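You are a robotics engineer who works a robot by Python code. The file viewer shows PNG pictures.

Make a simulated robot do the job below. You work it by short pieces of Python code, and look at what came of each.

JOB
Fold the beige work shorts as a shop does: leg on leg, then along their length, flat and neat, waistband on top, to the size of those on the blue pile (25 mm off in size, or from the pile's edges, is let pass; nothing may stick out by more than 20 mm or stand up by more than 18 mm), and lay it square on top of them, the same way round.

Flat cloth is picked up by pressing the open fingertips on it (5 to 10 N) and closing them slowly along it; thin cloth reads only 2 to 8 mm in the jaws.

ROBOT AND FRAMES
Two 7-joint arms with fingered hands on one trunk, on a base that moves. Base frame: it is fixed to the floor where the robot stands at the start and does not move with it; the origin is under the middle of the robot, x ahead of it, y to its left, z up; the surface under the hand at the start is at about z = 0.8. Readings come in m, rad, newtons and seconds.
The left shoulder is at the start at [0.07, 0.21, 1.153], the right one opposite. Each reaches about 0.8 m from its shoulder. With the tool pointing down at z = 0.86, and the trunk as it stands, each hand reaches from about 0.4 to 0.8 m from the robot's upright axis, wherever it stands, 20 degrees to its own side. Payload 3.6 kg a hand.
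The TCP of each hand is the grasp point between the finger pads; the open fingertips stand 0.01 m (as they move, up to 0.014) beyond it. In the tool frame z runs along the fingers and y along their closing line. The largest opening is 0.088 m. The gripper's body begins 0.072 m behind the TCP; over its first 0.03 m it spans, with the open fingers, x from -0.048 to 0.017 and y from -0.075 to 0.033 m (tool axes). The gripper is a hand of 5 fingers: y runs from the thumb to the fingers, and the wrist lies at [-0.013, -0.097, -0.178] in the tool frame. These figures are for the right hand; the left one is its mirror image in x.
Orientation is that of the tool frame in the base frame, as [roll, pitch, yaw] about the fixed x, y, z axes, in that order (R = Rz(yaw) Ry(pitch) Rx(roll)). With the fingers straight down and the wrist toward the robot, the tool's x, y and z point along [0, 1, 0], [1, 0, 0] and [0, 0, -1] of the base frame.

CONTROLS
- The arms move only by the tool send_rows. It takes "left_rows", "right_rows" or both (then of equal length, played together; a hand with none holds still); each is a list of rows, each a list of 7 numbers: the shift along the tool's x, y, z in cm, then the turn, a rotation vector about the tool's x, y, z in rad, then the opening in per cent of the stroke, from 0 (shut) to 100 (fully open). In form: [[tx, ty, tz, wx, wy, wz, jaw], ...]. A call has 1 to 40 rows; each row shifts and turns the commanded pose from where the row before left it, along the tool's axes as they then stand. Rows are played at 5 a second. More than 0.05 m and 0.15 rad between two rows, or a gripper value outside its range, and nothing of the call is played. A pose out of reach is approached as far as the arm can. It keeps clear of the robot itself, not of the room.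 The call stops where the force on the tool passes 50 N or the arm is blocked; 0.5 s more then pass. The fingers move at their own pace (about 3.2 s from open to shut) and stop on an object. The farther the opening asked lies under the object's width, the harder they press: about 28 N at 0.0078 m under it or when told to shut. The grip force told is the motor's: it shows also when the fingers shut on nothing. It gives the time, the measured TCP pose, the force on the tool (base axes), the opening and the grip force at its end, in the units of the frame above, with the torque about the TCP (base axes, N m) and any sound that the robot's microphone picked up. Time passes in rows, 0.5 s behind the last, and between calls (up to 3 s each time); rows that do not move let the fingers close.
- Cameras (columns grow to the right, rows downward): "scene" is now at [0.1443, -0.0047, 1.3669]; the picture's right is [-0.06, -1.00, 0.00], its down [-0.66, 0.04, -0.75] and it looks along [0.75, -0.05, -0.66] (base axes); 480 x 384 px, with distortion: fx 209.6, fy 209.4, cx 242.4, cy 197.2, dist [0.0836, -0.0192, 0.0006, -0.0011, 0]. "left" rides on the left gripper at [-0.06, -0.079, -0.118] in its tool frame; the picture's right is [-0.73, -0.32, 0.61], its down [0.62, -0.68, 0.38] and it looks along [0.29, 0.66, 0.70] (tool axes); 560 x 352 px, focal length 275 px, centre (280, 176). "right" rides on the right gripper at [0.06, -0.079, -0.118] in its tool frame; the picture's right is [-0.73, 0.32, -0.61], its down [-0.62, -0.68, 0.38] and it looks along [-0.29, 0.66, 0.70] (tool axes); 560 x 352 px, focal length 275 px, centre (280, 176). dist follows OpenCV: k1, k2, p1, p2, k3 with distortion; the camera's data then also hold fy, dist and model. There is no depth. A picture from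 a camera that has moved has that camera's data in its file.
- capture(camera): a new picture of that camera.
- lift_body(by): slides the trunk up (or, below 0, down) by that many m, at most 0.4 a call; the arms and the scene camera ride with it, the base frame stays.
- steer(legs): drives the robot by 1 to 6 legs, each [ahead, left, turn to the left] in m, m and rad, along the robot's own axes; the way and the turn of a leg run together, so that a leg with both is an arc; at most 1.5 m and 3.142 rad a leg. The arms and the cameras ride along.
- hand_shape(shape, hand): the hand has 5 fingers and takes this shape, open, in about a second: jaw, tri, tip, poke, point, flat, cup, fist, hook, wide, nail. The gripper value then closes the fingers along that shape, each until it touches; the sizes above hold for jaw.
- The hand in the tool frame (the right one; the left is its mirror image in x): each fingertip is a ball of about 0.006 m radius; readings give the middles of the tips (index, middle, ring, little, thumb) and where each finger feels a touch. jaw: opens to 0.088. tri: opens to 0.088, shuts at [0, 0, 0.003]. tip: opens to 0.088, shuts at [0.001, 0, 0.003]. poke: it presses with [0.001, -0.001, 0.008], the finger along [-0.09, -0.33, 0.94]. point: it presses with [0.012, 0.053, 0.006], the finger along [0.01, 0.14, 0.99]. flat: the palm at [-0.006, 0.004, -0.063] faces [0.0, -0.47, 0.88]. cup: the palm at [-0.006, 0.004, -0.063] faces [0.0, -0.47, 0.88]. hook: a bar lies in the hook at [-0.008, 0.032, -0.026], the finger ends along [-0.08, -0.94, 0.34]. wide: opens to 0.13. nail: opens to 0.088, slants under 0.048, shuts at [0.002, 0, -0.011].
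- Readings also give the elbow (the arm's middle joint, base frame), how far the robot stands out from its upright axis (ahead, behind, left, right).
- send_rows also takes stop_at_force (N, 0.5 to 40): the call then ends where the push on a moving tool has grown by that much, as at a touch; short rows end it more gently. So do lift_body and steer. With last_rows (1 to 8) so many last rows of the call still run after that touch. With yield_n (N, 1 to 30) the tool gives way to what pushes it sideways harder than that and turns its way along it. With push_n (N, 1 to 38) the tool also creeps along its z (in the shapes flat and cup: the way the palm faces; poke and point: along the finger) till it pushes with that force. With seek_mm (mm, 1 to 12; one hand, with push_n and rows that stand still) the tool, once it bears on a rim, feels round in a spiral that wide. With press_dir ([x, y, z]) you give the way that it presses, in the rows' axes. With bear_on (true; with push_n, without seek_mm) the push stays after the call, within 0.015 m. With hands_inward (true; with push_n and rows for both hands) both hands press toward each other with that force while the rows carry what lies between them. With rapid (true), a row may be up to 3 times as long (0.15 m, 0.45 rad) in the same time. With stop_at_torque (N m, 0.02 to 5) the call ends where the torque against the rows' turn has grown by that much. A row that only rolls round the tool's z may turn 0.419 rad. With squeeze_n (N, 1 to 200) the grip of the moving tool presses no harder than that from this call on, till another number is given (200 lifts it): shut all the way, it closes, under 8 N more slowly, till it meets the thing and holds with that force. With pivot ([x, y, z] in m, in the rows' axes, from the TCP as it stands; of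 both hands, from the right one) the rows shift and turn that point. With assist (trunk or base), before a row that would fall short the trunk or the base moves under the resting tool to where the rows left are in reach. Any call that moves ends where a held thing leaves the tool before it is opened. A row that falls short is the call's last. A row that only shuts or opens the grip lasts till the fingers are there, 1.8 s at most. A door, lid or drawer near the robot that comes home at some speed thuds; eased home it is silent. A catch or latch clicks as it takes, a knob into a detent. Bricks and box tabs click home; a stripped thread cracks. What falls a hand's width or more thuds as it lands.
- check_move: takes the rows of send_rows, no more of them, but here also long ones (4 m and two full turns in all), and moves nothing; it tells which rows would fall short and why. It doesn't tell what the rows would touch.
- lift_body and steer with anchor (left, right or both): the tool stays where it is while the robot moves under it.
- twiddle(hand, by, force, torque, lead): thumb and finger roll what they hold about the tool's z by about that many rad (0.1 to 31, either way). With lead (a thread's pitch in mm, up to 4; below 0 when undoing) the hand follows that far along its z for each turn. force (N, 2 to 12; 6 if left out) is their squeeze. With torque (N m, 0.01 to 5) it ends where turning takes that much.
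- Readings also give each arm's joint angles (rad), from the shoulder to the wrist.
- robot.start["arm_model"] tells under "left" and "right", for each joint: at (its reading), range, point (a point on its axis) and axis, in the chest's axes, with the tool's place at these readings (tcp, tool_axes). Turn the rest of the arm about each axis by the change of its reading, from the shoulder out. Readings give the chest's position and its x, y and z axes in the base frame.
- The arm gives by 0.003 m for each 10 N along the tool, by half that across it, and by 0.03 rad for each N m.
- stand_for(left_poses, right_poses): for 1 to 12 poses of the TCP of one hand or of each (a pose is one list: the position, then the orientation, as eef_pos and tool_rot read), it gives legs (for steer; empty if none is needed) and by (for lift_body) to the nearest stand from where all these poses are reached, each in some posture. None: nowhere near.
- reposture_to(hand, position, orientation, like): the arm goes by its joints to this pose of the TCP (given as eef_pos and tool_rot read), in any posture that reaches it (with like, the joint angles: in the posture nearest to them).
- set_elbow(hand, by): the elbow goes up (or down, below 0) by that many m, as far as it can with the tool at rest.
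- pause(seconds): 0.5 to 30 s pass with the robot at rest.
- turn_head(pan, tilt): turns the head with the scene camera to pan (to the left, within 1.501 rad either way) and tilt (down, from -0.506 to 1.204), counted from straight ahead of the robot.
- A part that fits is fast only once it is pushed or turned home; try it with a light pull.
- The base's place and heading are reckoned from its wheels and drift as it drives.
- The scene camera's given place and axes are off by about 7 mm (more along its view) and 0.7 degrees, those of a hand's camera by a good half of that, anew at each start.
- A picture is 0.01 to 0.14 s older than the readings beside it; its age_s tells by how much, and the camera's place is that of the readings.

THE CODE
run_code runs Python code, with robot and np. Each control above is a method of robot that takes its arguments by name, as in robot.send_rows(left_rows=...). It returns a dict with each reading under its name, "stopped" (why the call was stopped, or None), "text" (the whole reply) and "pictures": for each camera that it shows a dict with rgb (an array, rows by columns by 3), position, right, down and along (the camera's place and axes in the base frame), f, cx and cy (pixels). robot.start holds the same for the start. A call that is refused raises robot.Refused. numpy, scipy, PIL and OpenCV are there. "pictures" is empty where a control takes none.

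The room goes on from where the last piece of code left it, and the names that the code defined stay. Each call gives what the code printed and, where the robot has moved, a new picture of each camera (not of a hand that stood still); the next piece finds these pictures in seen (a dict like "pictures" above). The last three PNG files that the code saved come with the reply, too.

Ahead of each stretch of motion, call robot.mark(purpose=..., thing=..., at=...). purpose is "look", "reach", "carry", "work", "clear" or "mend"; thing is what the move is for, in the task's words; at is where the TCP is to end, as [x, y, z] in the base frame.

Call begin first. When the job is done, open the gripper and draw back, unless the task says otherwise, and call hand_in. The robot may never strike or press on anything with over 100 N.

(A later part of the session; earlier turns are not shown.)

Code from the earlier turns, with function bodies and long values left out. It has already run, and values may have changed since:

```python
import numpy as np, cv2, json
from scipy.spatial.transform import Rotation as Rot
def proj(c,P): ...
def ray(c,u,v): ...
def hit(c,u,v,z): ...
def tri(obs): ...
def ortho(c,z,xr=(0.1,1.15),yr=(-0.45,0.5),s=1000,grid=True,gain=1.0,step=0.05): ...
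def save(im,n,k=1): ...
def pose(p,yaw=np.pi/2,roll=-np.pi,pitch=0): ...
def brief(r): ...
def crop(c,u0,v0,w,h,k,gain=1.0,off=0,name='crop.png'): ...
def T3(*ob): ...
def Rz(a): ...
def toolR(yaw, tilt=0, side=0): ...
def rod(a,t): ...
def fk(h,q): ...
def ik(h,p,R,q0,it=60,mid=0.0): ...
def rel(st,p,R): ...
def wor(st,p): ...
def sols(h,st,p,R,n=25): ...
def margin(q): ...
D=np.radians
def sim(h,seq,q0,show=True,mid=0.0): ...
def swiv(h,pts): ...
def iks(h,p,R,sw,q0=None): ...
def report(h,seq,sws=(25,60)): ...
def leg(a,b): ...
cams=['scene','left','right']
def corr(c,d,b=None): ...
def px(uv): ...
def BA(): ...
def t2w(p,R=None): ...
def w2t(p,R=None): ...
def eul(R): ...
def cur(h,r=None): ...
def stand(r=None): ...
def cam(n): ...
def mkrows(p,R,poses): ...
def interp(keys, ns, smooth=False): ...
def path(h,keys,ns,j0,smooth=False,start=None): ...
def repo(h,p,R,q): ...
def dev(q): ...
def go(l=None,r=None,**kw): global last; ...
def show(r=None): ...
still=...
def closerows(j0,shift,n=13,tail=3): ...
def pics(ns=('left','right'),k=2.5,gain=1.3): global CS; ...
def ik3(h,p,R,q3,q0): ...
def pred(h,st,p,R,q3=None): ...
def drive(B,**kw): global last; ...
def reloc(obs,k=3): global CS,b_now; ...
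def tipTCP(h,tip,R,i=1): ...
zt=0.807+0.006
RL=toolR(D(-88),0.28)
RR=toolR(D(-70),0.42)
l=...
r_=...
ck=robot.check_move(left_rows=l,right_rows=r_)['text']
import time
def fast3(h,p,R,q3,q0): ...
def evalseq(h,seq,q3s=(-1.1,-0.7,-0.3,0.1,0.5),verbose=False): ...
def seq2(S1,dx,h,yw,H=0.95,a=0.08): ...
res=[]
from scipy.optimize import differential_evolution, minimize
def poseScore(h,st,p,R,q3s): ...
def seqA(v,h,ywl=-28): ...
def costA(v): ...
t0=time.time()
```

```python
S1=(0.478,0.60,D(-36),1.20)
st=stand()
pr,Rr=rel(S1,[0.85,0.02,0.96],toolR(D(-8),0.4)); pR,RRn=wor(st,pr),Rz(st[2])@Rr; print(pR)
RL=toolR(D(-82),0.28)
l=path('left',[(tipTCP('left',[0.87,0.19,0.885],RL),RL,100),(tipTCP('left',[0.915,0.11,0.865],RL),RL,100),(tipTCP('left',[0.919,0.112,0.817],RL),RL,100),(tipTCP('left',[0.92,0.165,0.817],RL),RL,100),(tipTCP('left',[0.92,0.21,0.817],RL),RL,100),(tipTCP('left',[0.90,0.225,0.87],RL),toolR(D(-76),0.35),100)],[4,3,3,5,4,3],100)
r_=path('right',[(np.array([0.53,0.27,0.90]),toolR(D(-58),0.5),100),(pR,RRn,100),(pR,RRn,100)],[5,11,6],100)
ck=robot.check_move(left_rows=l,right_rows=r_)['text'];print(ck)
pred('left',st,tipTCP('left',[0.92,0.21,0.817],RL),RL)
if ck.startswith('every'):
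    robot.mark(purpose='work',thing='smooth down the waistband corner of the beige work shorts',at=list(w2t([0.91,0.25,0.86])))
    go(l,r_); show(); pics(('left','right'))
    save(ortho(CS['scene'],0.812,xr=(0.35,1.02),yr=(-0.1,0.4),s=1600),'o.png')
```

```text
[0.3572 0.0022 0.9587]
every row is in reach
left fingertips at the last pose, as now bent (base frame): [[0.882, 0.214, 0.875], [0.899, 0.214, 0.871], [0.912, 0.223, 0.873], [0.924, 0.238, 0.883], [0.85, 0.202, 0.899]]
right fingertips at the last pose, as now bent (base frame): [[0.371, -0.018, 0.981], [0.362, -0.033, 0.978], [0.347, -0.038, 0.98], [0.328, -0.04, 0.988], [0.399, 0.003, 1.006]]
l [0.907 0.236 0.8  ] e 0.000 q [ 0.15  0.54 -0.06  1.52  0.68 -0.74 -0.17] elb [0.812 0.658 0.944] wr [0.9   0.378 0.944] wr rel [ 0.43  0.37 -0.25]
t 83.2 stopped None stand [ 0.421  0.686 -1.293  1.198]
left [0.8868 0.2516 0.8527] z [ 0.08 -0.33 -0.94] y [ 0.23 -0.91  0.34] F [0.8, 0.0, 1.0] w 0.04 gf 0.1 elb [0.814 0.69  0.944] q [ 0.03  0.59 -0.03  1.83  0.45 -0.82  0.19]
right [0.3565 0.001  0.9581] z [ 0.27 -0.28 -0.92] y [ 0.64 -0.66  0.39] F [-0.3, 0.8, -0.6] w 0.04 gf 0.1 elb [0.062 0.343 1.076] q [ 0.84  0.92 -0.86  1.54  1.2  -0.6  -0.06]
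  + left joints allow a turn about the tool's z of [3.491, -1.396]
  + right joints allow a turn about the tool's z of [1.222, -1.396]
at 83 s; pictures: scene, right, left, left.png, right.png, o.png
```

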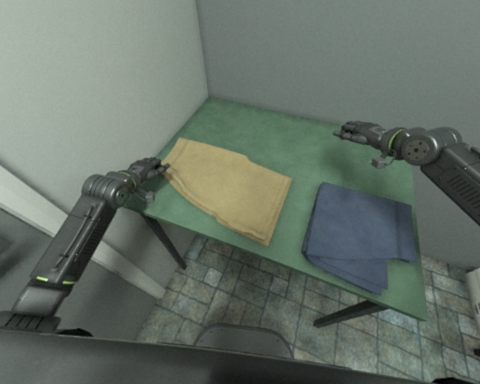

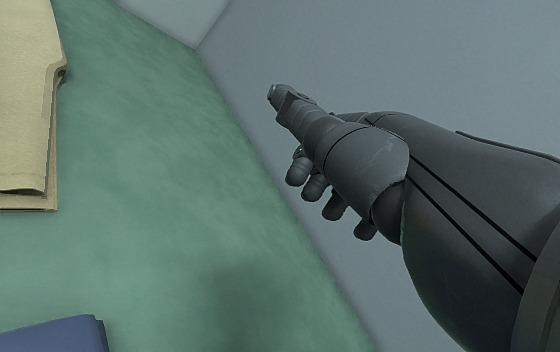

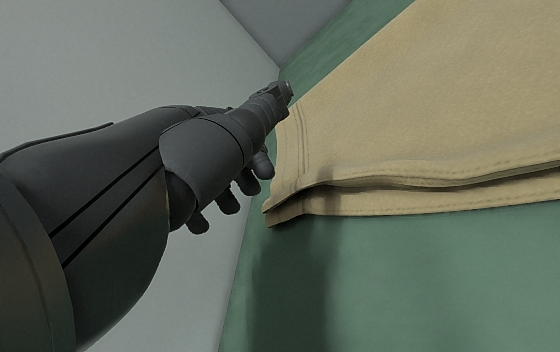

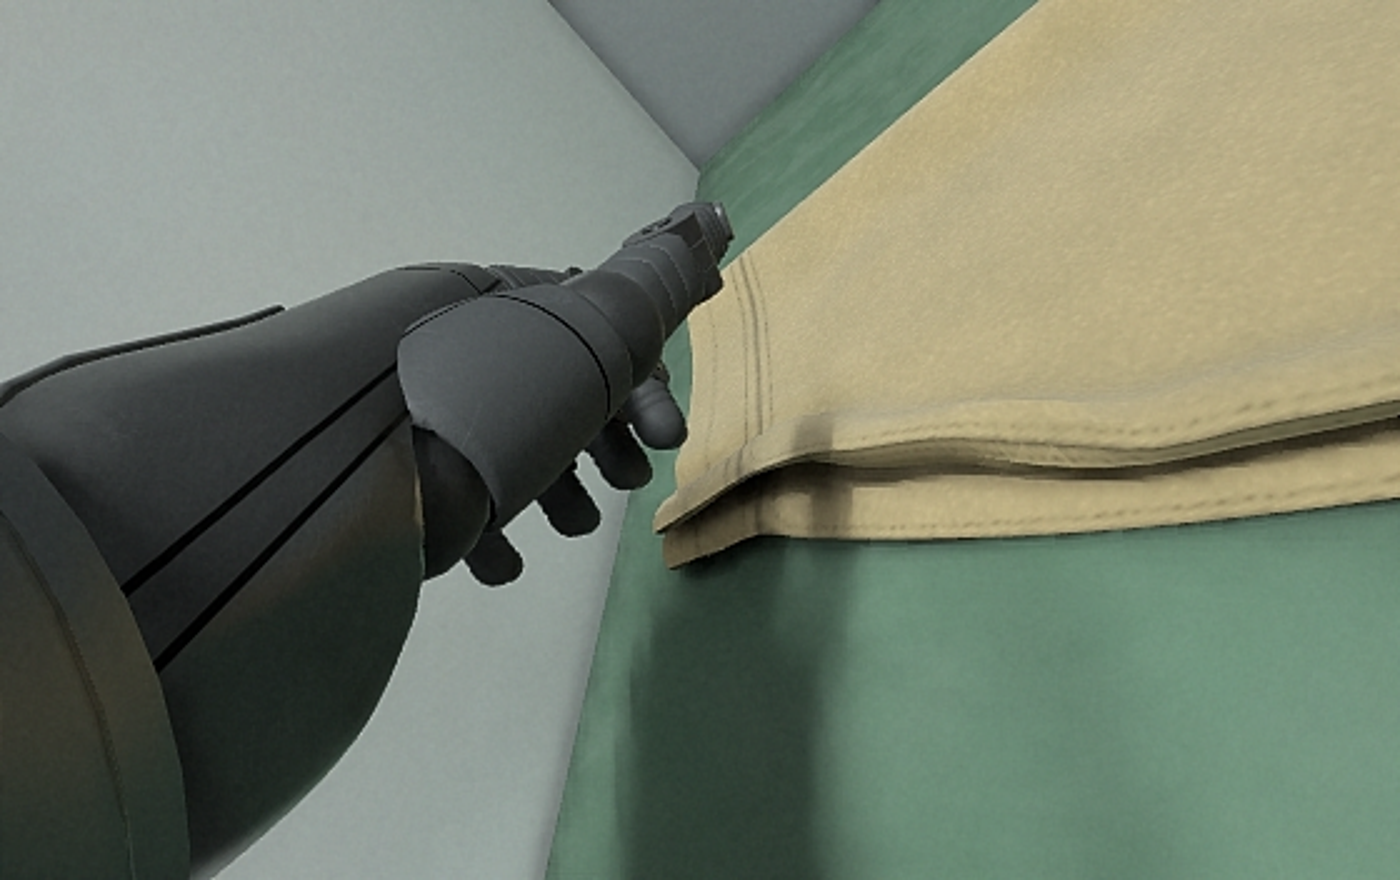

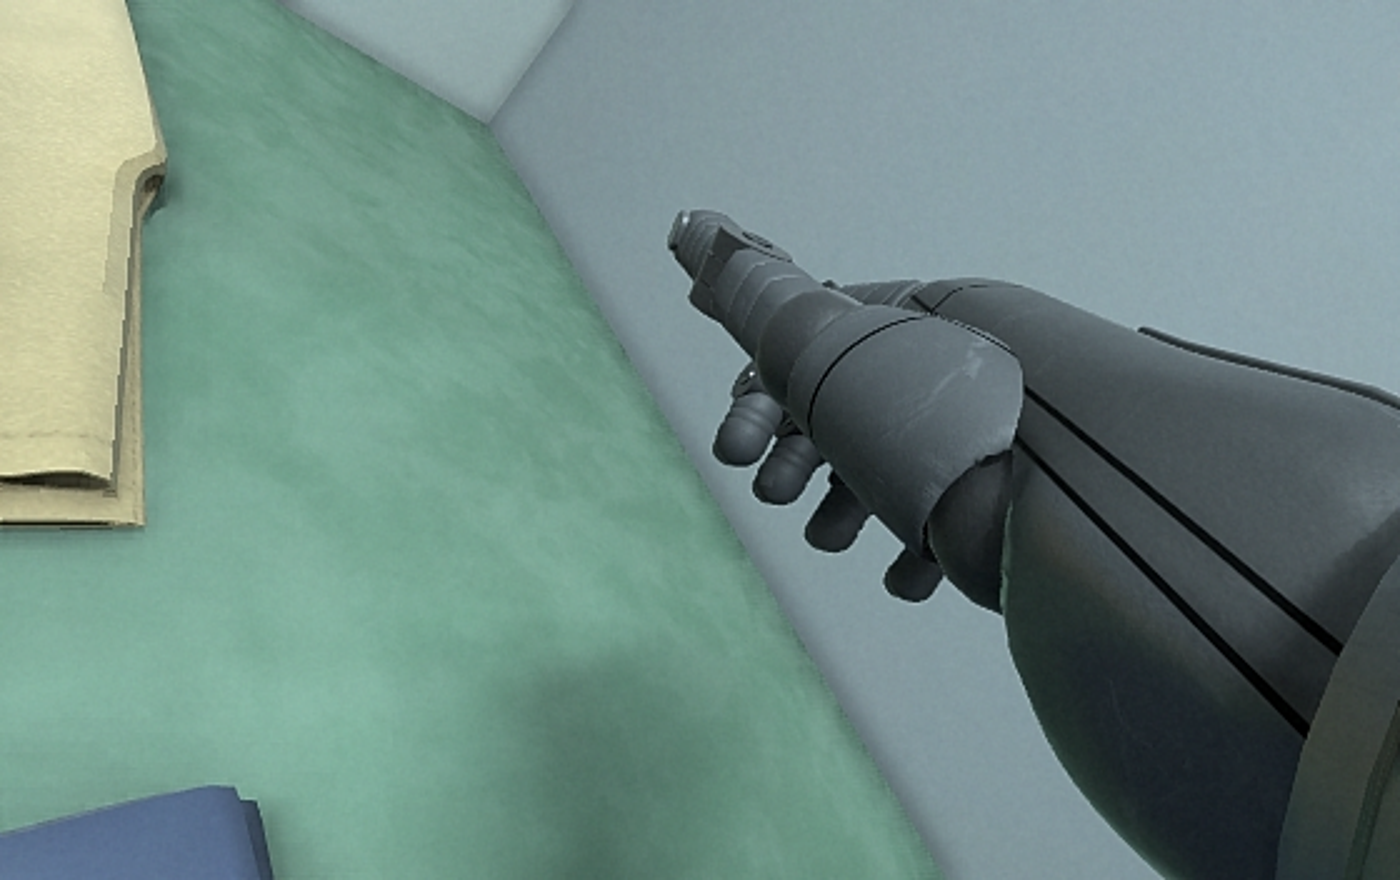

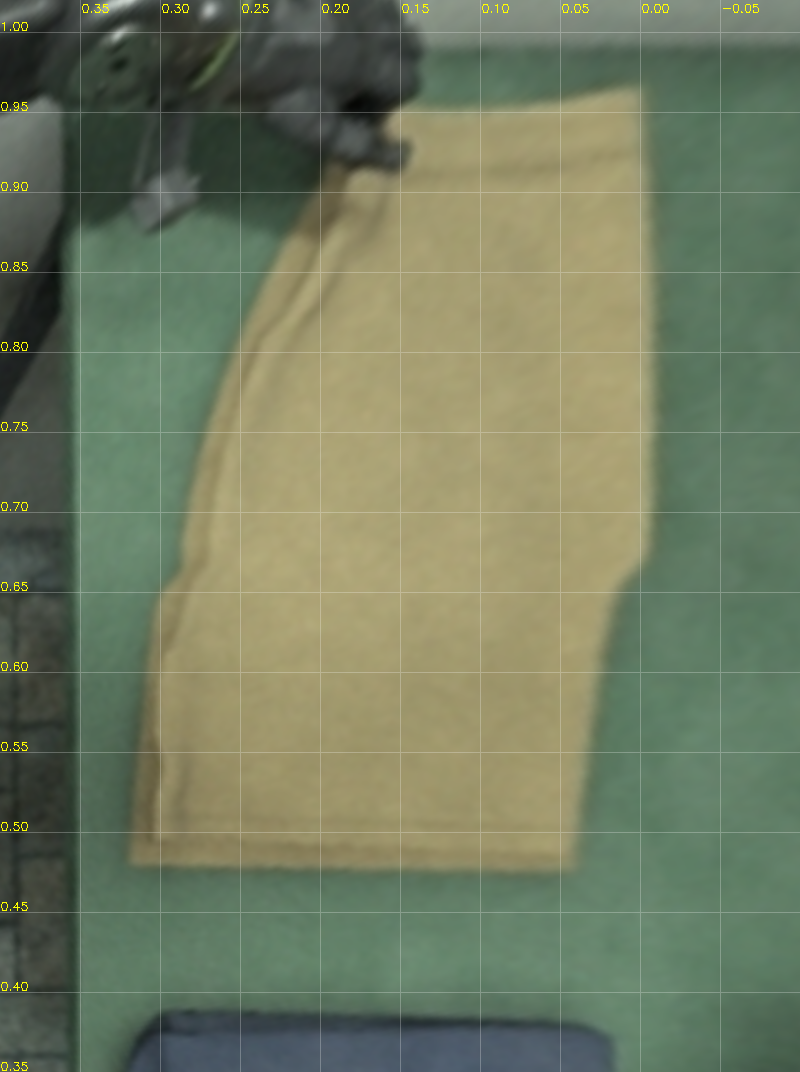

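```python
S1=(0.478,0.60,D(-36),1.20); S1b=S1[:3]+(1.15,)
for q3 in [-0.05,-0.4,-0.8]:
    print(q3)
    pred('left',stand(),np.array([0.88,0.18,0.93]),toolR(D(-55),0.35),q3)
    pred('left',S1,np.array([0.88,0.18,0.93]),toolR(D(-55),0.35),q3)
    pred('left',S1b,np.array([0.925,0.15,0.812]),toolR(D(-28),0,-0.13),q3)
pred('right',S1b,np.array([0.93,0.035,0.812]),toolR(D(-5),0,0),-0.7)
pred('right',S1[:3]+(1.12,),np.array([0.93,0.035,0.812]),toolR(D(-5),0,0),-0.7)
pred('right',S1,np.array([0.93,0.035,0.812]),toolR(D(-5),0,0),-0.7)
```

```text
-0.05
l [0.88 0.18 0.93] e 0.000 q [ 0.38  0.26 -0.05  1.77 -0.09 -1.21  0.4 ] elb [0.752 0.569 0.934] wr [0.803 0.312 1.064] wr rel [ 0.46  0.26 -0.13]
l [0.88 0.18 0.93] e 0.000 q [ 0.37 -0.4  -0.42  1.57 -0.32 -1.08  0.12] elb [0.681 0.552 0.951] wr [0.803 0.312 1.064] wr rel [ 0.43 -0.04 -0.14]
l [0.925 0.15  0.812] e 0.000 q [ 0.77 -0.4  -0.43  0.88 -0.31 -1.17  0.81] elb [0.752 0.5   0.97 ] wr [0.856 0.227 0.987] wr rel [ 0.53 -0.08 -0.16]
-0.4
l [0.88 0.18 0.93] e 0.000 q [ 0.46  0.6  -0.4   1.77  0.06 -1.22  0.8 ] elb [0.838 0.59  0.98 ] wr [0.803 0.312 1.064] wr rel [ 0.46  0.26 -0.13]
l [0.88 0.18 0.93] e 0.000 q [ 0.37 -0.4  -0.43  1.57 -0.32 -1.08  0.12] elb [0.681 0.552 0.951] wr [0.803 0.312 1.064] wr rel [ 0.43 -0.04 -0.14]
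l [0.925 0.15  0.812] e 0.000 q [ 0.77 -0.4  -0.43  0.87 -0.31 -1.17  0.81] elb [0.752 0.5   0.971] wr [0.856 0.227 0.987] wr rel [ 0.53 -0.08 -0.16]
-0.8
l [0.88 0.18 0.93] e 0.000 q [ 0.68  0.84 -0.8   1.77  0.17 -1.18  1.13] elb [0.89  0.59  1.042] wr [0.803 0.312 1.064] wr rel [ 0.46  0.26 -0.13]
l [0.88 0.18 0.93] e 0.000 q [ 0.6  -0.07 -0.8   1.57 -0.11 -1.17  0.57] elb [0.785 0.585 0.962] wr [0.803 0.312 1.064] wr rel [ 0.43 -0.04 -0.14]
l [0.925 0.15  0.812] e 0.000 q [ 0.88 -0.25 -0.8   0.87  0.01 -1.2   1.02] elb [0.793 0.512 0.982] wr [0.856 0.227 0.987] wr rel [ 0.53 -0.08 -0.16]
r [0.93  0.035 0.812] e 0.000 q [ 1.01  0.31 -0.7   0.74  0.99 -0.97 -0.43] elb [0.577 0.173 1.012] wr [0.832 0.031 0.99 ] wr rel [ 0.62 -0.25 -0.16]
r [0.93  0.035 0.812] e 0.000 q [ 1.03  0.34 -0.7   0.82  0.98 -1.04 -0.37] elb [0.572 0.165 0.989] wr [0.832 0.031 0.99 ] wr rel [ 0.62 -0.25 -0.13]
r [0.93  0.035 0.812] e 0.000 q [ 1.03  0.22 -0.7   0.48  1.06 -0.83 -0.61] elb [0.598 0.19  1.063] wr [0.832 0.031 0.99 ] wr rel [ 0.62 -0.25 -0.21]
at 83 s; pictures: none, as the robot has not moved
```

```python
robot.mark(purpose='reach',thing='waistband of the beige work shorts',at=list(w2t([0.925,0.15,0.812])))
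l=path('left',[(np.array([0.875,0.185,0.915]),toolR(D(-55),0.3),100)],[4],100,smooth=True)
go(l)
robot.hand_shape(shape='jaw',hand='left'); last=robot.hand_shape(shape='jaw',hand='right')
drive((0.484,0.592,D(-36)),anchor='left'); show(); pics(cams)
```

```text
[0.1167262622146435, -0.0023857635967690512, 0.6644496263053759]
t 93.3 stopped None stand [ 0.483  0.592 -0.644  1.199]
left [0.8673 0.1795 0.914 ] z [ 0.17 -0.24 -0.96] y [ 0.53 -0.79  0.3 ] F [1.0, 1.0, 1.6] w 0.0824 gf 0.0 elb [0.747 0.574 0.941] q [ 0.46 -0.16 -0.67  1.62 -0.19 -1.2   0.4 ]
right [0.8449 0.0074 0.9577] z [ 0.38 -0.06 -0.92] y [ 0.91 -0.14  0.39] F [-0.1, -0.1, -0.6] w 0.0851 gf 0.1 elb [0.404 0.103 1.076] q [ 0.84  0.92 -0.86  1.55  1.19 -0.6  -0.05]
at 93 s; pictures: scene, right, left, scene.png, left.png, right.png
```

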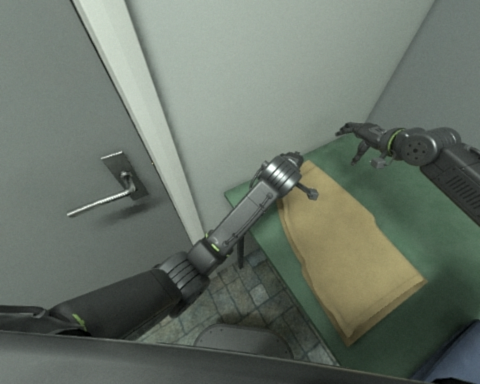

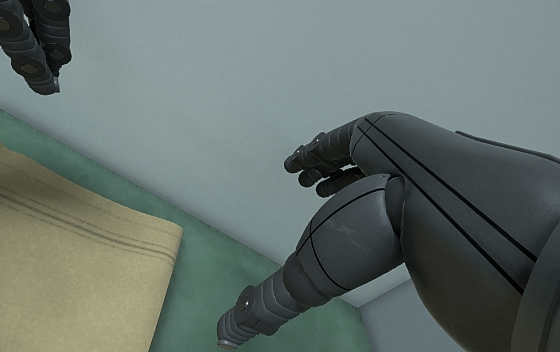

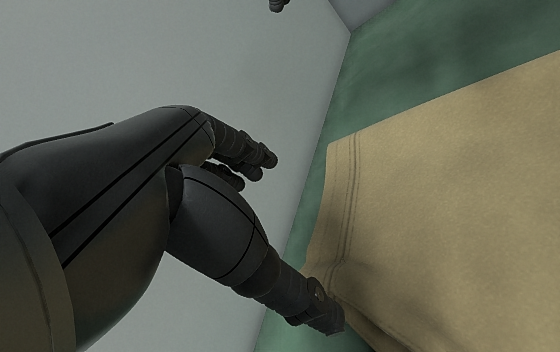

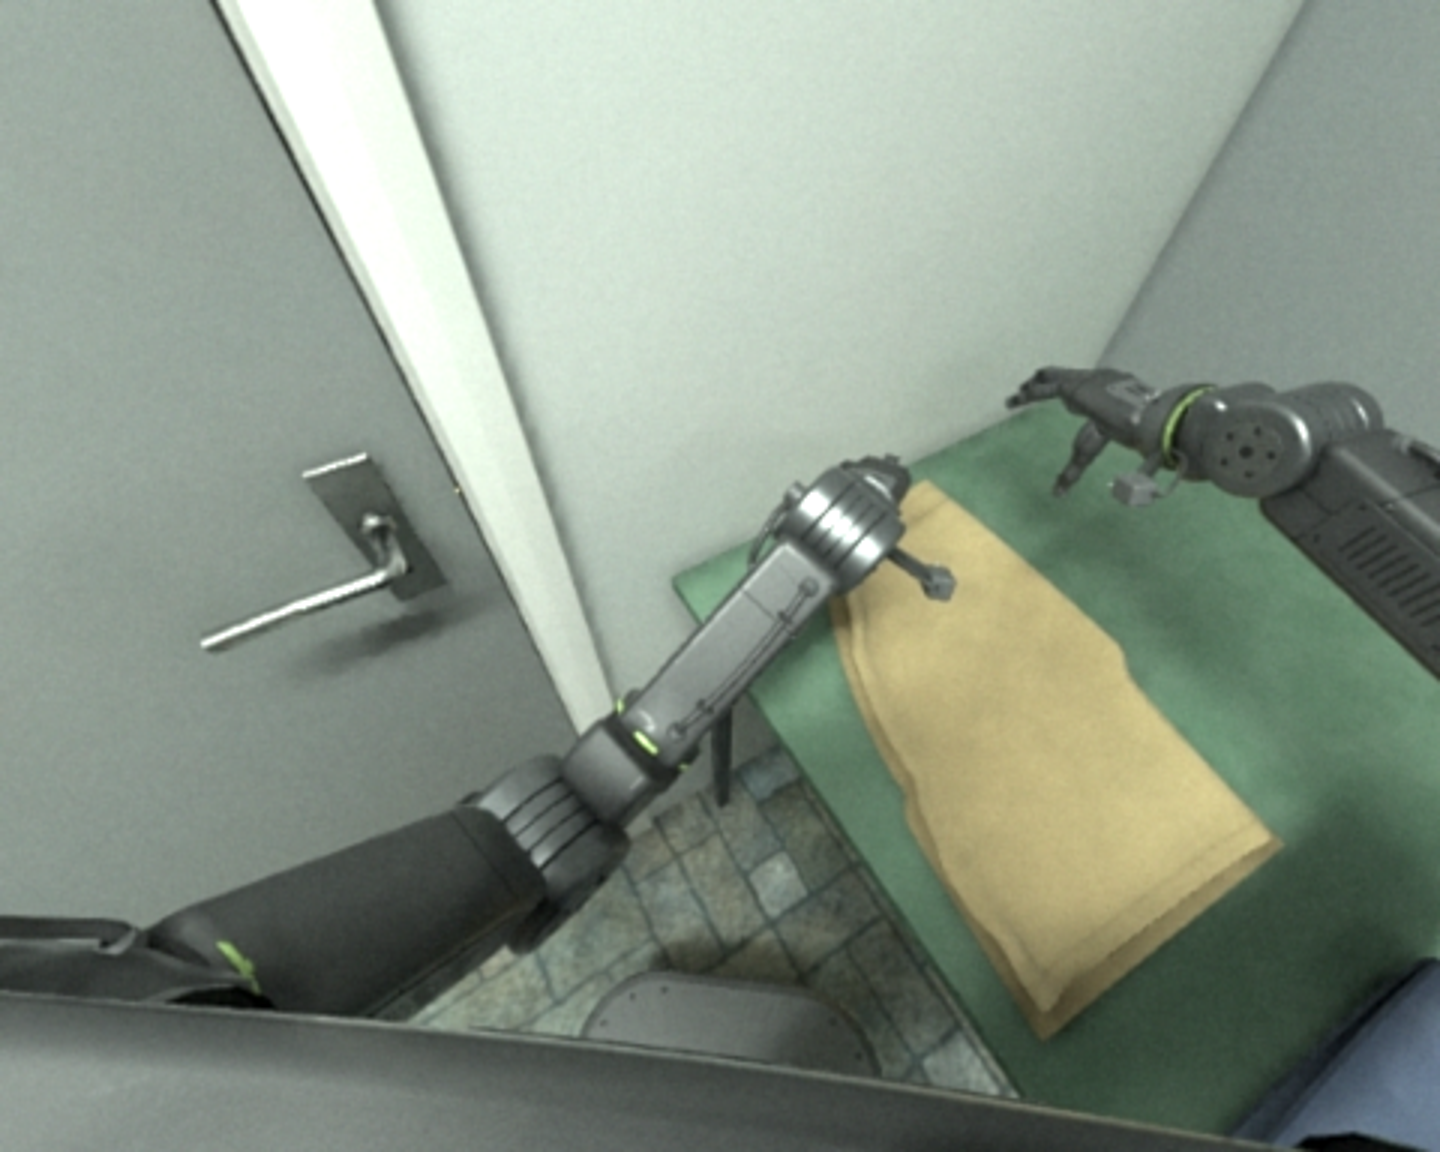

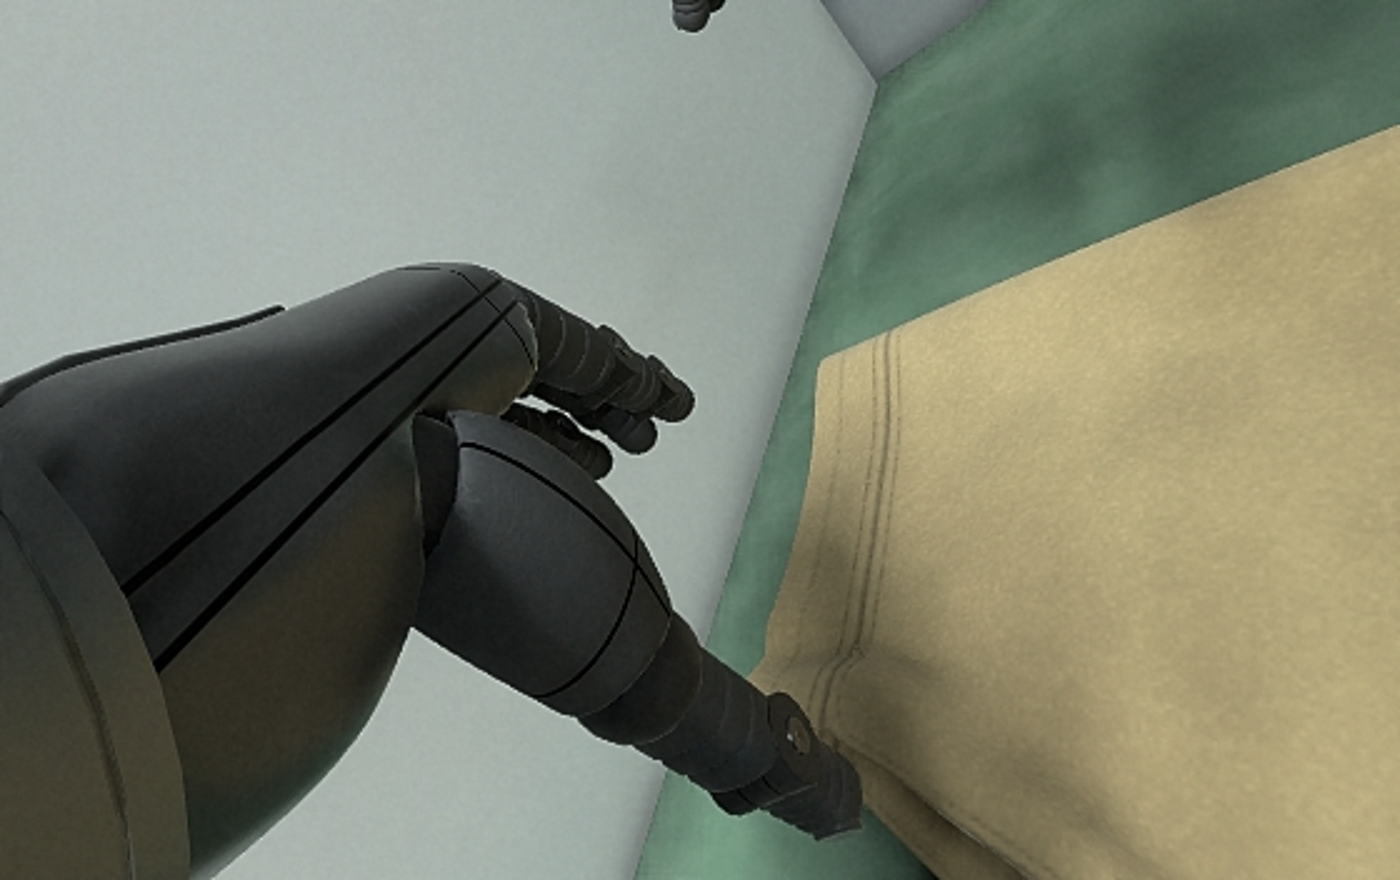

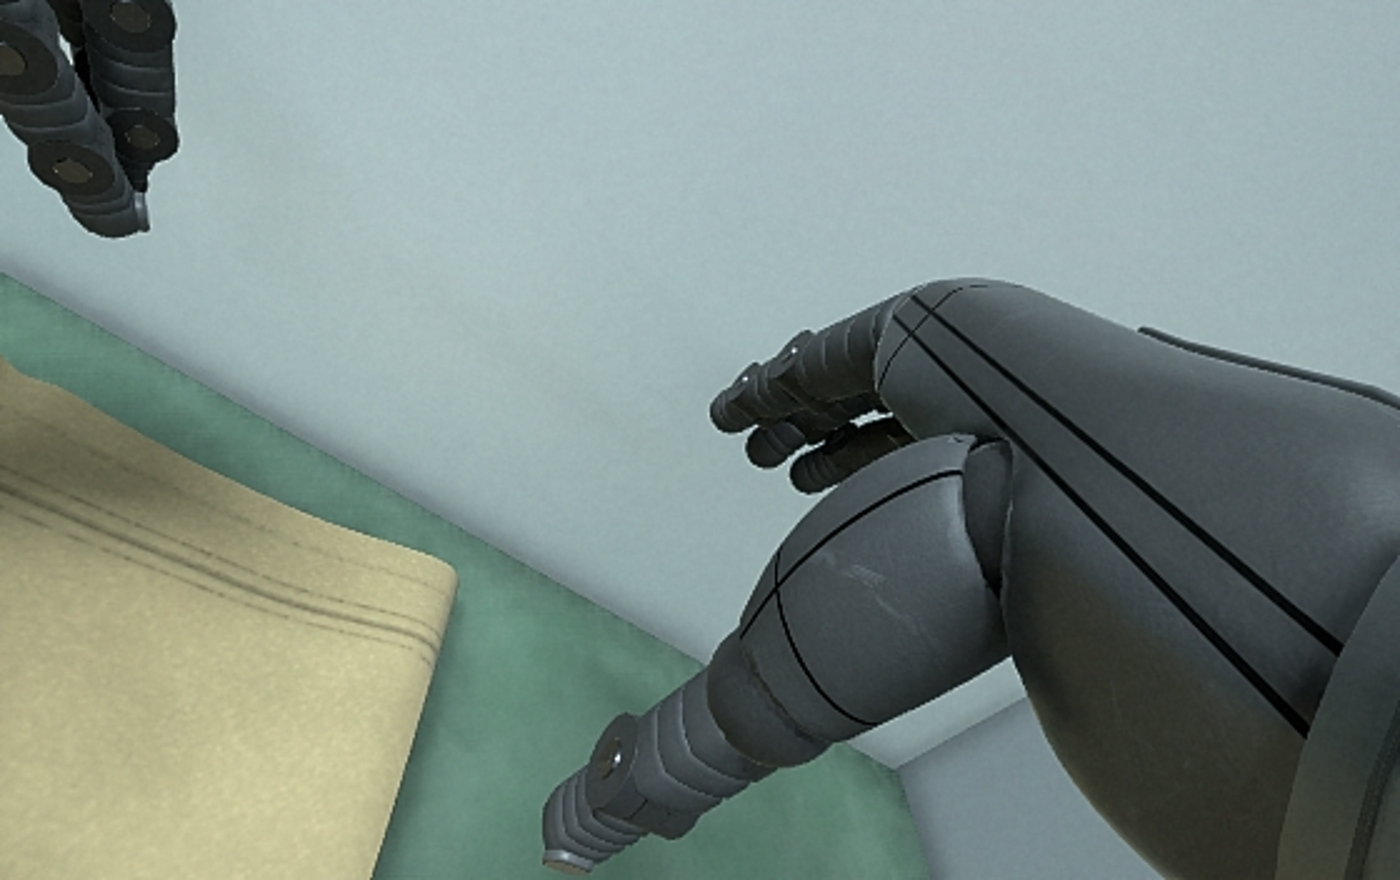

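```python
def to3(uv,k): return tuple((np.array(uv)+.5)/k*3-.5)
reloc([('tFL','scene',(673,578)),('tFR','left',to3((877,82),2.5)),('tFR','right',to3((898,770),2.5)),('hLi','scene',(1283,845)),('hLo','scene',(1044,1040))])
show()
def H(n,uv,z,k=None):
    k=k or (3 if n=='scene' else 2.5); return hit(CS[n],*((np.array(uv)+.5)/k-.5),z)
def TR(*ob): return tri([(CS[n],*((np.array(uv)+.5)/(3 if n=='scene' else 2.5)-.5)) for n,uv in ob])
print('wall',H('left',(637,878),.801),H('right',(0,272),.801),H('right',(700,662),.801))
print('crease corner',TR(('left',(820,361)),('right',(457,572)),('scene',(925,480))))
for uv in [(812,480),(785,575),(765,655)]: print('L edge',H('left',uv,0.812))
for uv in [(330,528),(180,460),(50,385)]: print('R edge',H('right',uv,0.812))
print('crease',H('left',(1400,125),0.815),H('right',(372,878),0.812))
print('hem',H('scene',(1283,845),0.805),H('scene',(1044,1040),0.808),H('scene',(1270,832),0.812),H('scene',(1047,1008),0.82))
```

```text
reloc [ 0.0048 -0.0037  0.0008] res [-0.8 -0.5  0.6 -1.5 -0.9 -0.  -1.7 -1.5  1.4  0.3] b [0.0106 0.0025 0.01  ]
t 93.3 stopped None stand [ 0.488  0.588 -0.643  1.199]
left [0.872  0.1764 0.914 ] z [ 0.17 -0.24 -0.96] y [ 0.54 -0.79  0.3 ] F [1.0, 1.0, 1.6] w 0.0824 gf 0.0 elb [0.751 0.571 0.941] q [ 0.46 -0.16 -0.67  1.62 -0.19 -1.2   0.4 ]
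right [0.8498 0.0044 0.9577] z [ 0.38 -0.06 -0.92] y [ 0.91 -0.14  0.39] F [-0.1, -0.1, -0.6] w 0.0851 gf 0.1 elb [0.409 0.1   1.076] q [ 0.84  0.92 -0.86  1.55  1.19 -0.6  -0.05]
wall [0.9964 0.2387 0.801 ] [0.9984 0.1943 0.801 ] [ 0.9988 -0.1587  0.801 ]
crease corner (array([0.9576, 0.0024, 0.8171]), [array([0.7, 0. ]), array([ 0. , -0.5]), array([-0. , -0.1])])
L edge [0.9484 0.0741 0.812 ]
L edge [0.9499 0.1213 0.812 ]
L edge [0.9496 0.1556 0.812 ]
R edge [0.9515 0.0542 0.812 ]
R edge [0.9479 0.1083 0.812 ]
R edge [0.9514 0.1512 0.812 ]
crease [ 0.7448 -0.0097  0.815 ] [ 0.8406 -0.0037  0.812 ]
hem [0.4755 0.0339 0.805 ] [0.4818 0.3127 0.808 ] [0.4883 0.0388 0.812 ] [0.4957 0.3005 0.82  ]
at 93 s; pictures: none, as the robot has not moved
```

```python
GL=np.array([0.926,0.158,0.82]);GR=np.array([0.929,0.037,0.82])
RL=toolR(D(-20),0,-0.12);RR=toolR(D(-3),0,0.09)
def camp(h,p,R): return p+R@np.array([0.06 if h=='right' else -0.06,-0.079,-0.118])
print(camp('left',GL,RL),camp('right',GR,RR),np.linalg.norm(camp('left',GL,RL)-camp('right',GR,RR)))
kl=[(GL+[-0.008,0.002,0.035],RL,50),(GL,RL,50)];kr=[(GR+[-0.012,-0.002,0.04],RR,50),(GR,RR,50)]
l=path('left',kl,[7,3],94);r_=path('right',kr,[7,3],94)
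print(robot.check_move(left_rows=l,right_rows=r_)['text'])
for ywl,tl in [(-22,0.3),(-30,0.4),(-30,0.7),(-35,1.0)]:
    l2=path('left',kl+[(GL-[0,0,0.01],RL,0),(np.array([0.84,0.158,0.95]),toolR(D(ywl),tl,-0.12),0)],[7,3,1,8],94)
    r2=path('right',kr+[(GR-[0,0,0.01],RR,0),(np.array([0.84,0.037,0.95]),toolR(D(-3),tl,0.09),0)],[7,3,1,8],94)
    print(ywl,tl,robot.check_move(left_rows=l2,right_rows=r2)['text'].split('left fingertips')[0])
pred('left',stand(),GL,RL);pred('right',stand(),GR,RR)
```

```text
[0.8362 0.1423 0.9443] [0.8527 0.0902 0.9429] 0.05465529068372821
every row is in reach
left fingertips at the last pose, as now bent (base frame): [[0.961, 0.124, 0.819], [0.967, 0.137, 0.817], [0.972, 0.15, 0.818], [0.975, 0.165, 0.832], [0.87, 0.163, 0.82]]
right fingertips at the last pose, as now bent (base frame): [[0.97, 0.028, 0.819], [0.969, 0.014, 0.817], [0.968, 0.0, 0.818], [0.964, -0.014, 0.832], [0.87, 0.029, 0.819]]
-22 0.3 every row is in reach

-30 0.4 every row is in reach

-30 0.7 every row is in reach

-35 1.0 every row is in reach

l [0.926 0.158 0.82 ] e 0.000 q [ 0.74 -0.29 -0.67  0.9  -0.24 -1.22  1.11] elb [0.774 0.506 1.001] wr [0.847 0.223 0.995] wr rel [ 0.51 -0.08 -0.2 ]
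r [0.929 0.037 0.82 ] e 0.000 q [ 1.04  0.29 -0.86  0.57  1.29 -0.88 -0.59] elb [0.59  0.166 1.063] wr [0.831 0.014 0.996] wr rel [ 0.62 -0.25 -0.2 ]
at 93 s; pictures: scene
```

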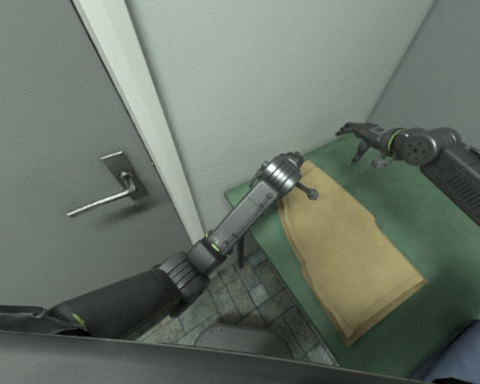

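```python
last=robot.turn_head(pan=-0.45,tilt=0.95)
kl=[(GL+[-0.01,0.002,0.035],RL,50),(GL,RL,50)];kr=[(GR+[-0.014,-0.002,0.04],RR,50),(GR,RR,50)]
l=path('left',kl,[8,3],85);r_=path('right',kr,[8,3],85)
robot.mark(purpose='reach',thing='waistband of the beige work shorts',at=list(w2t(GR)))
go(l,r_); show()
if not last['stopped']:
    go(still(7,50),still(7,50),push_n=6); show(); print(last['left_fingertips'],last['right_fingertips']); pics(cams)
```

```text
t 98.3 stopped None stand [ 0.489  0.588 -0.644  1.199]
left [0.9259 0.1583 0.8194] z [-0.04 -0.11 -0.99] y [ 0.94 -0.34 -0.  ] F [0.7, 0.2, 1.2] w 0.0443 gf 0.1 elb [0.814 0.517 1.017] q [ 0.86 -0.16 -1.02  0.94  0.06 -1.25  1.31]
right [0.9302 0.0373 0.82  ] z [ 0.    0.09 -1.  ] y [ 1.   -0.05 -0.  ] F [-0.9, -0.4, -0.3] w 0.0443 gf 0.1 elb [0.585 0.161 1.068] q [ 1.06  0.32 -1.    0.61  1.39 -0.84 -0.56]
  + left joints allow a turn about the tool's z of [1.571, -0.349]
  + right joints allow a turn about the tool's z of [1.571, 0.0]
t 100.0 stopped None stand [ 0.488  0.589 -0.644  1.2  ]
left [0.9254 0.1577 0.8142] z [-0.04 -0.11 -0.99] y [ 0.94 -0.34  0.  ] F [1.2, 0.3, 1.8] w 0.0443 gf 0.0 elb [0.811 0.515 1.017] q [ 0.86 -0.17 -1.02  0.91  0.05 -1.23  1.31]
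right [0.9309 0.0385 0.8134] z [-0.    0.09 -1.  ] y [ 1.   -0.05 -0.01] F [-0.7, -1.6, 5.3] w 0.0452 gf 0.1 elb [0.592 0.167 1.068] q [ 1.06  0.29 -0.98  0.55  1.4  -0.83 -0.6 ]
  + left_mean force [0.74, 0.37, 1.19]
  + right_mean force [-0.25, -1.3, 2.55]
  + left joints allow a turn about the tool's z of [1.571, -0.175]
  + right joints allow a turn about the tool's z of [1.396, 0.0]
[[-0.0054, 0.0285, 0.0036], [0.0084, 0.0278, 0.003], [0.0228, 0.0293, -0.0001], [0.036, 0.0304, -0.0098], [-0.0003, -0.0278, 0.003]] [[0.0043, 0.0284, 0.0023], [-0.0087, 0.028, 0.0037], [-0.023, 0.0284, 0.0007], [-0.0347, 0.0297, -0.0092], [-0.0012, -0.029, 0.0037]]
at 100 s; pictures: scene, right, left, scene.png, left.png, right.png
```

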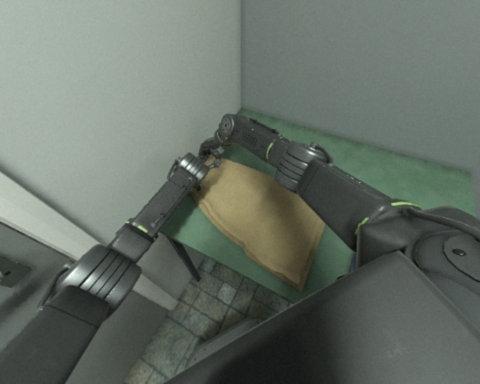

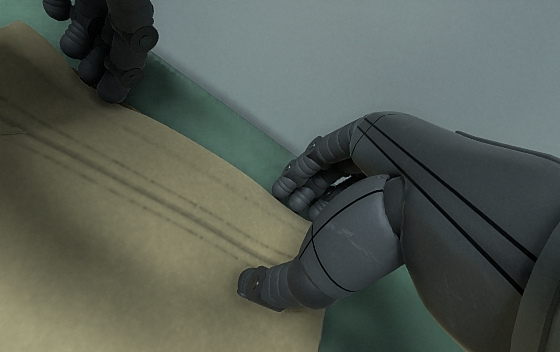

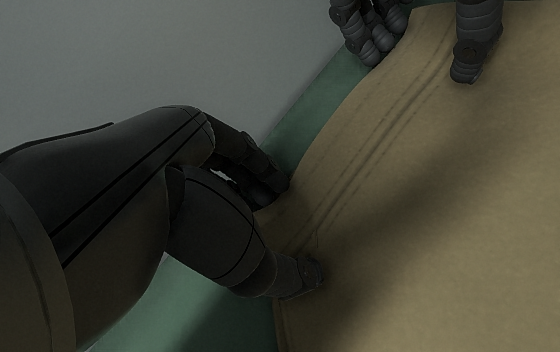

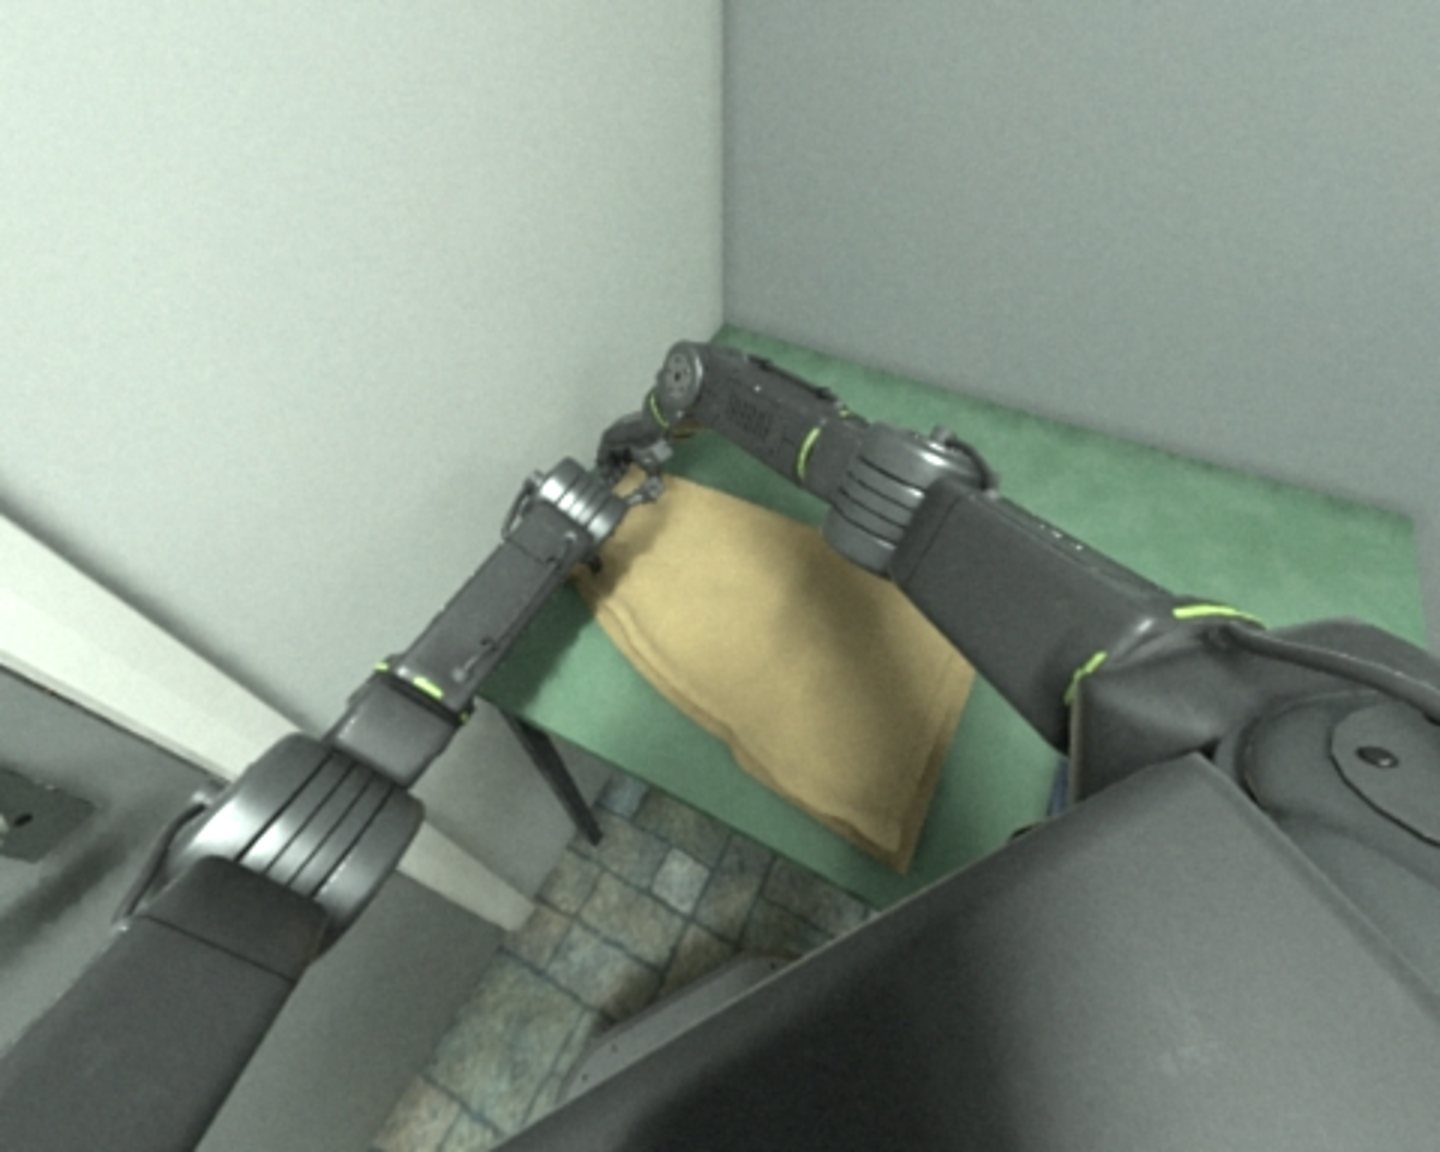

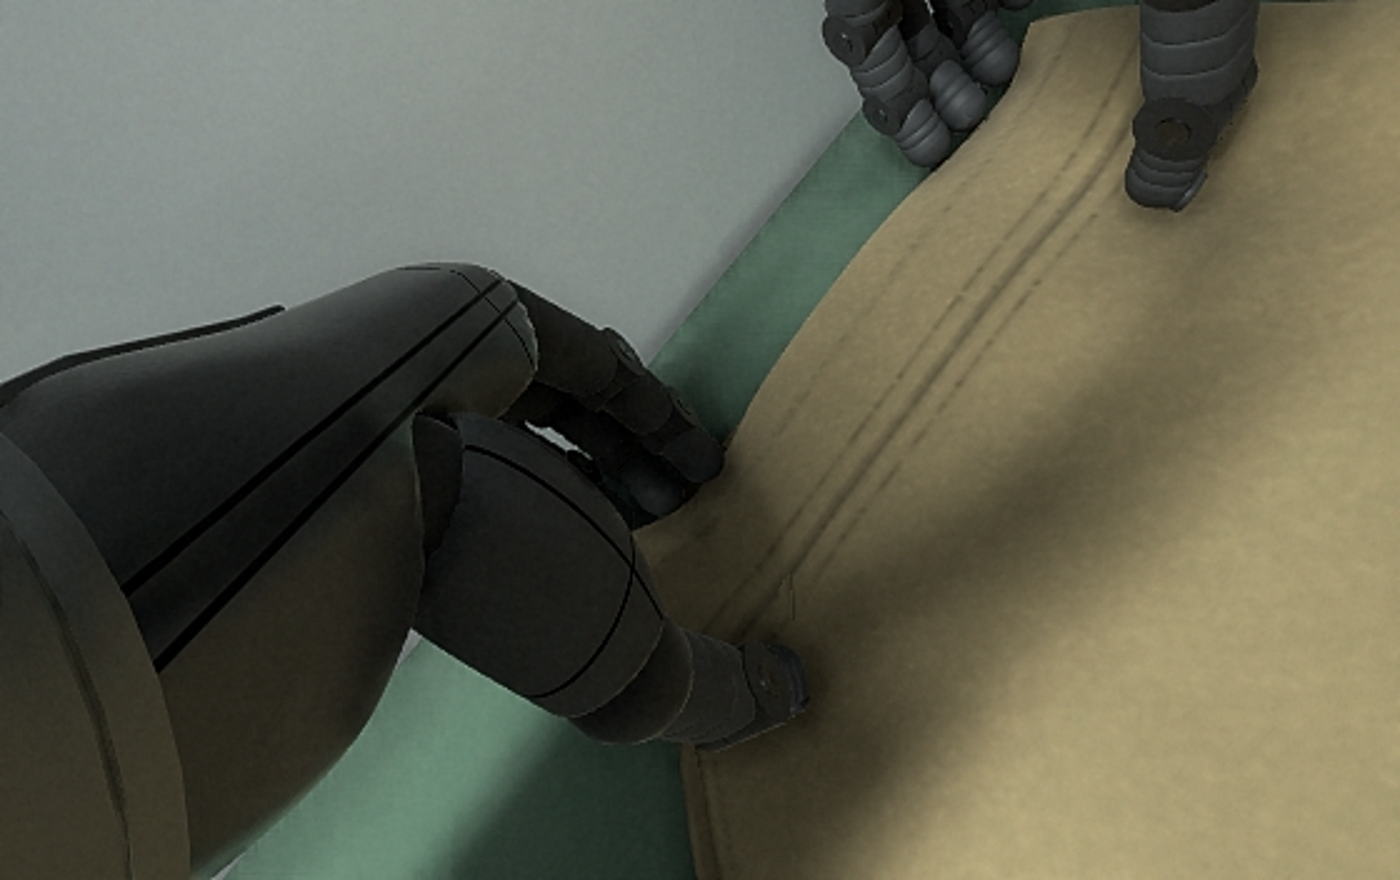

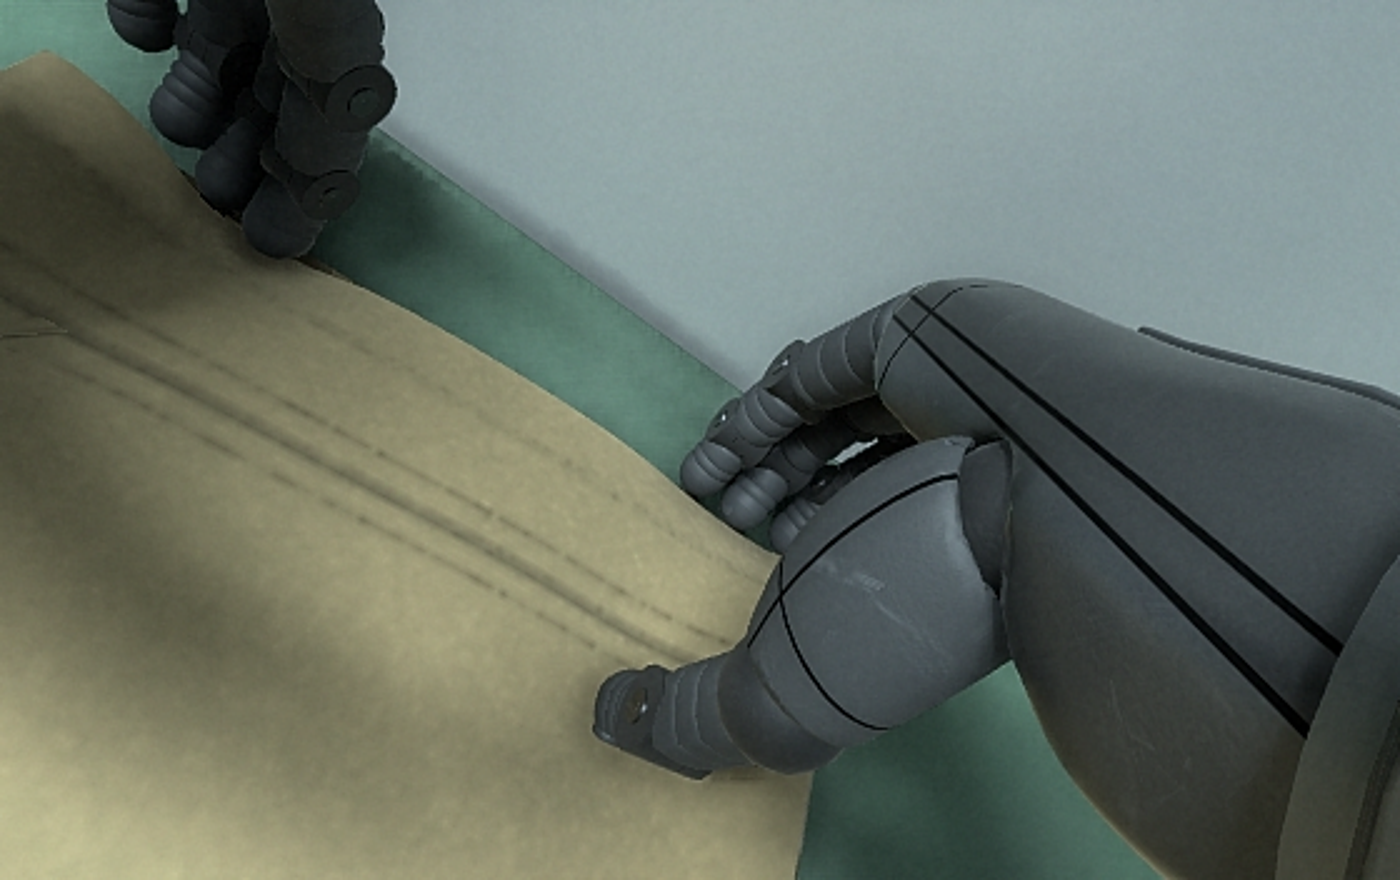

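```python
robot.mark(purpose='work',thing='pinch the waistband of the beige work shorts',at=list(w2t([0.912,0.038,0.812])))
go(still(5,50),still(5,50),push_n=9); show()
if last['left_ft_force'][2]>6 and last['right_ft_force'][2]>5:
    go(closerows(50,0.019,12),closerows(50,0.019,12),push_n=8); show()
    print(last['left_fingertips'],last['right_fingertips'])
pics()
```

```text
t 101.4 stopped None stand [ 0.487  0.591 -0.644  1.2  ]
left [0.9254 0.1579 0.8126] z [-0.04 -0.11 -0.99] y [ 0.94 -0.35  0.  ] F [1.9, 0.3, 8.1] w 0.0441 gf 0.1 elb [0.81  0.514 1.017] q [ 0.86 -0.17 -1.02  0.89  0.05 -1.22  1.31]
right [0.9304 0.0383 0.8125] z [-0.    0.09 -1.  ] y [ 1.   -0.05 -0.01] F [-1.0, -1.5, 9.8] w 0.0443 gf 0.1 elb [0.596 0.169 1.069] q [ 1.07  0.28 -0.98  0.51  1.4  -0.83 -0.62]
  + left_mean force [1.56, 0.48, 5.62]
  + right_mean force [-0.8, -1.38, 6.96]
  + left joints allow a turn about the tool's z of [1.571, -0.175]
  + right joints allow a turn about the tool's z of [1.396, 0.0]
t 105.0 stopped None stand [ 0.487  0.59  -0.644  1.2  ]
left [0.9079 0.1627 0.8118] z [-0.04 -0.12 -0.99] y [ 0.94 -0.35  0.01] F [2.1, -2.3, 8.7] w 0.0088 gf 27.8 elb [0.807 0.522 1.006] q [ 0.82 -0.16 -1.03  0.98  0.02 -1.27  1.34]
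right [0.9122 0.041  0.8107] z [ 0.01  0.09 -1.  ] y [ 1.   -0.05  0.01] F [1.6, -0.9, 8.7] w 0.0095 gf 27.7 elb [0.56  0.152 1.054] q [ 1.    0.4  -0.99  0.74  1.36 -0.83 -0.5 ]
  + left_mean force [2.27, -2.12, 8.86]
  + right_mean force [2.04, -0.49, 8.66]
  + left joints allow a turn about the tool's z of [1.745, -0.349]
  + right joints allow a turn about the tool's z of [1.571, -0.175]
[[-0.0069, 0.0119, 0.0024], [0.0098, 0.013, 0.0031], [0.0241, 0.0082, 0.0016], [0.0356, 0.0081, -0.0102], [-0.0018, -0.0013, -0.0015]] [[0.013, 0.0109, 0.0021], [-0.0102, 0.0126, 0.0024], [-0.0224, 0.0075, 0.0018], [-0.0357, 0.0081, -0.0104], [0.0059, -0.0015, -0.0018]]
at 105 s; pictures: scene, right, left, left.png, right.png
```

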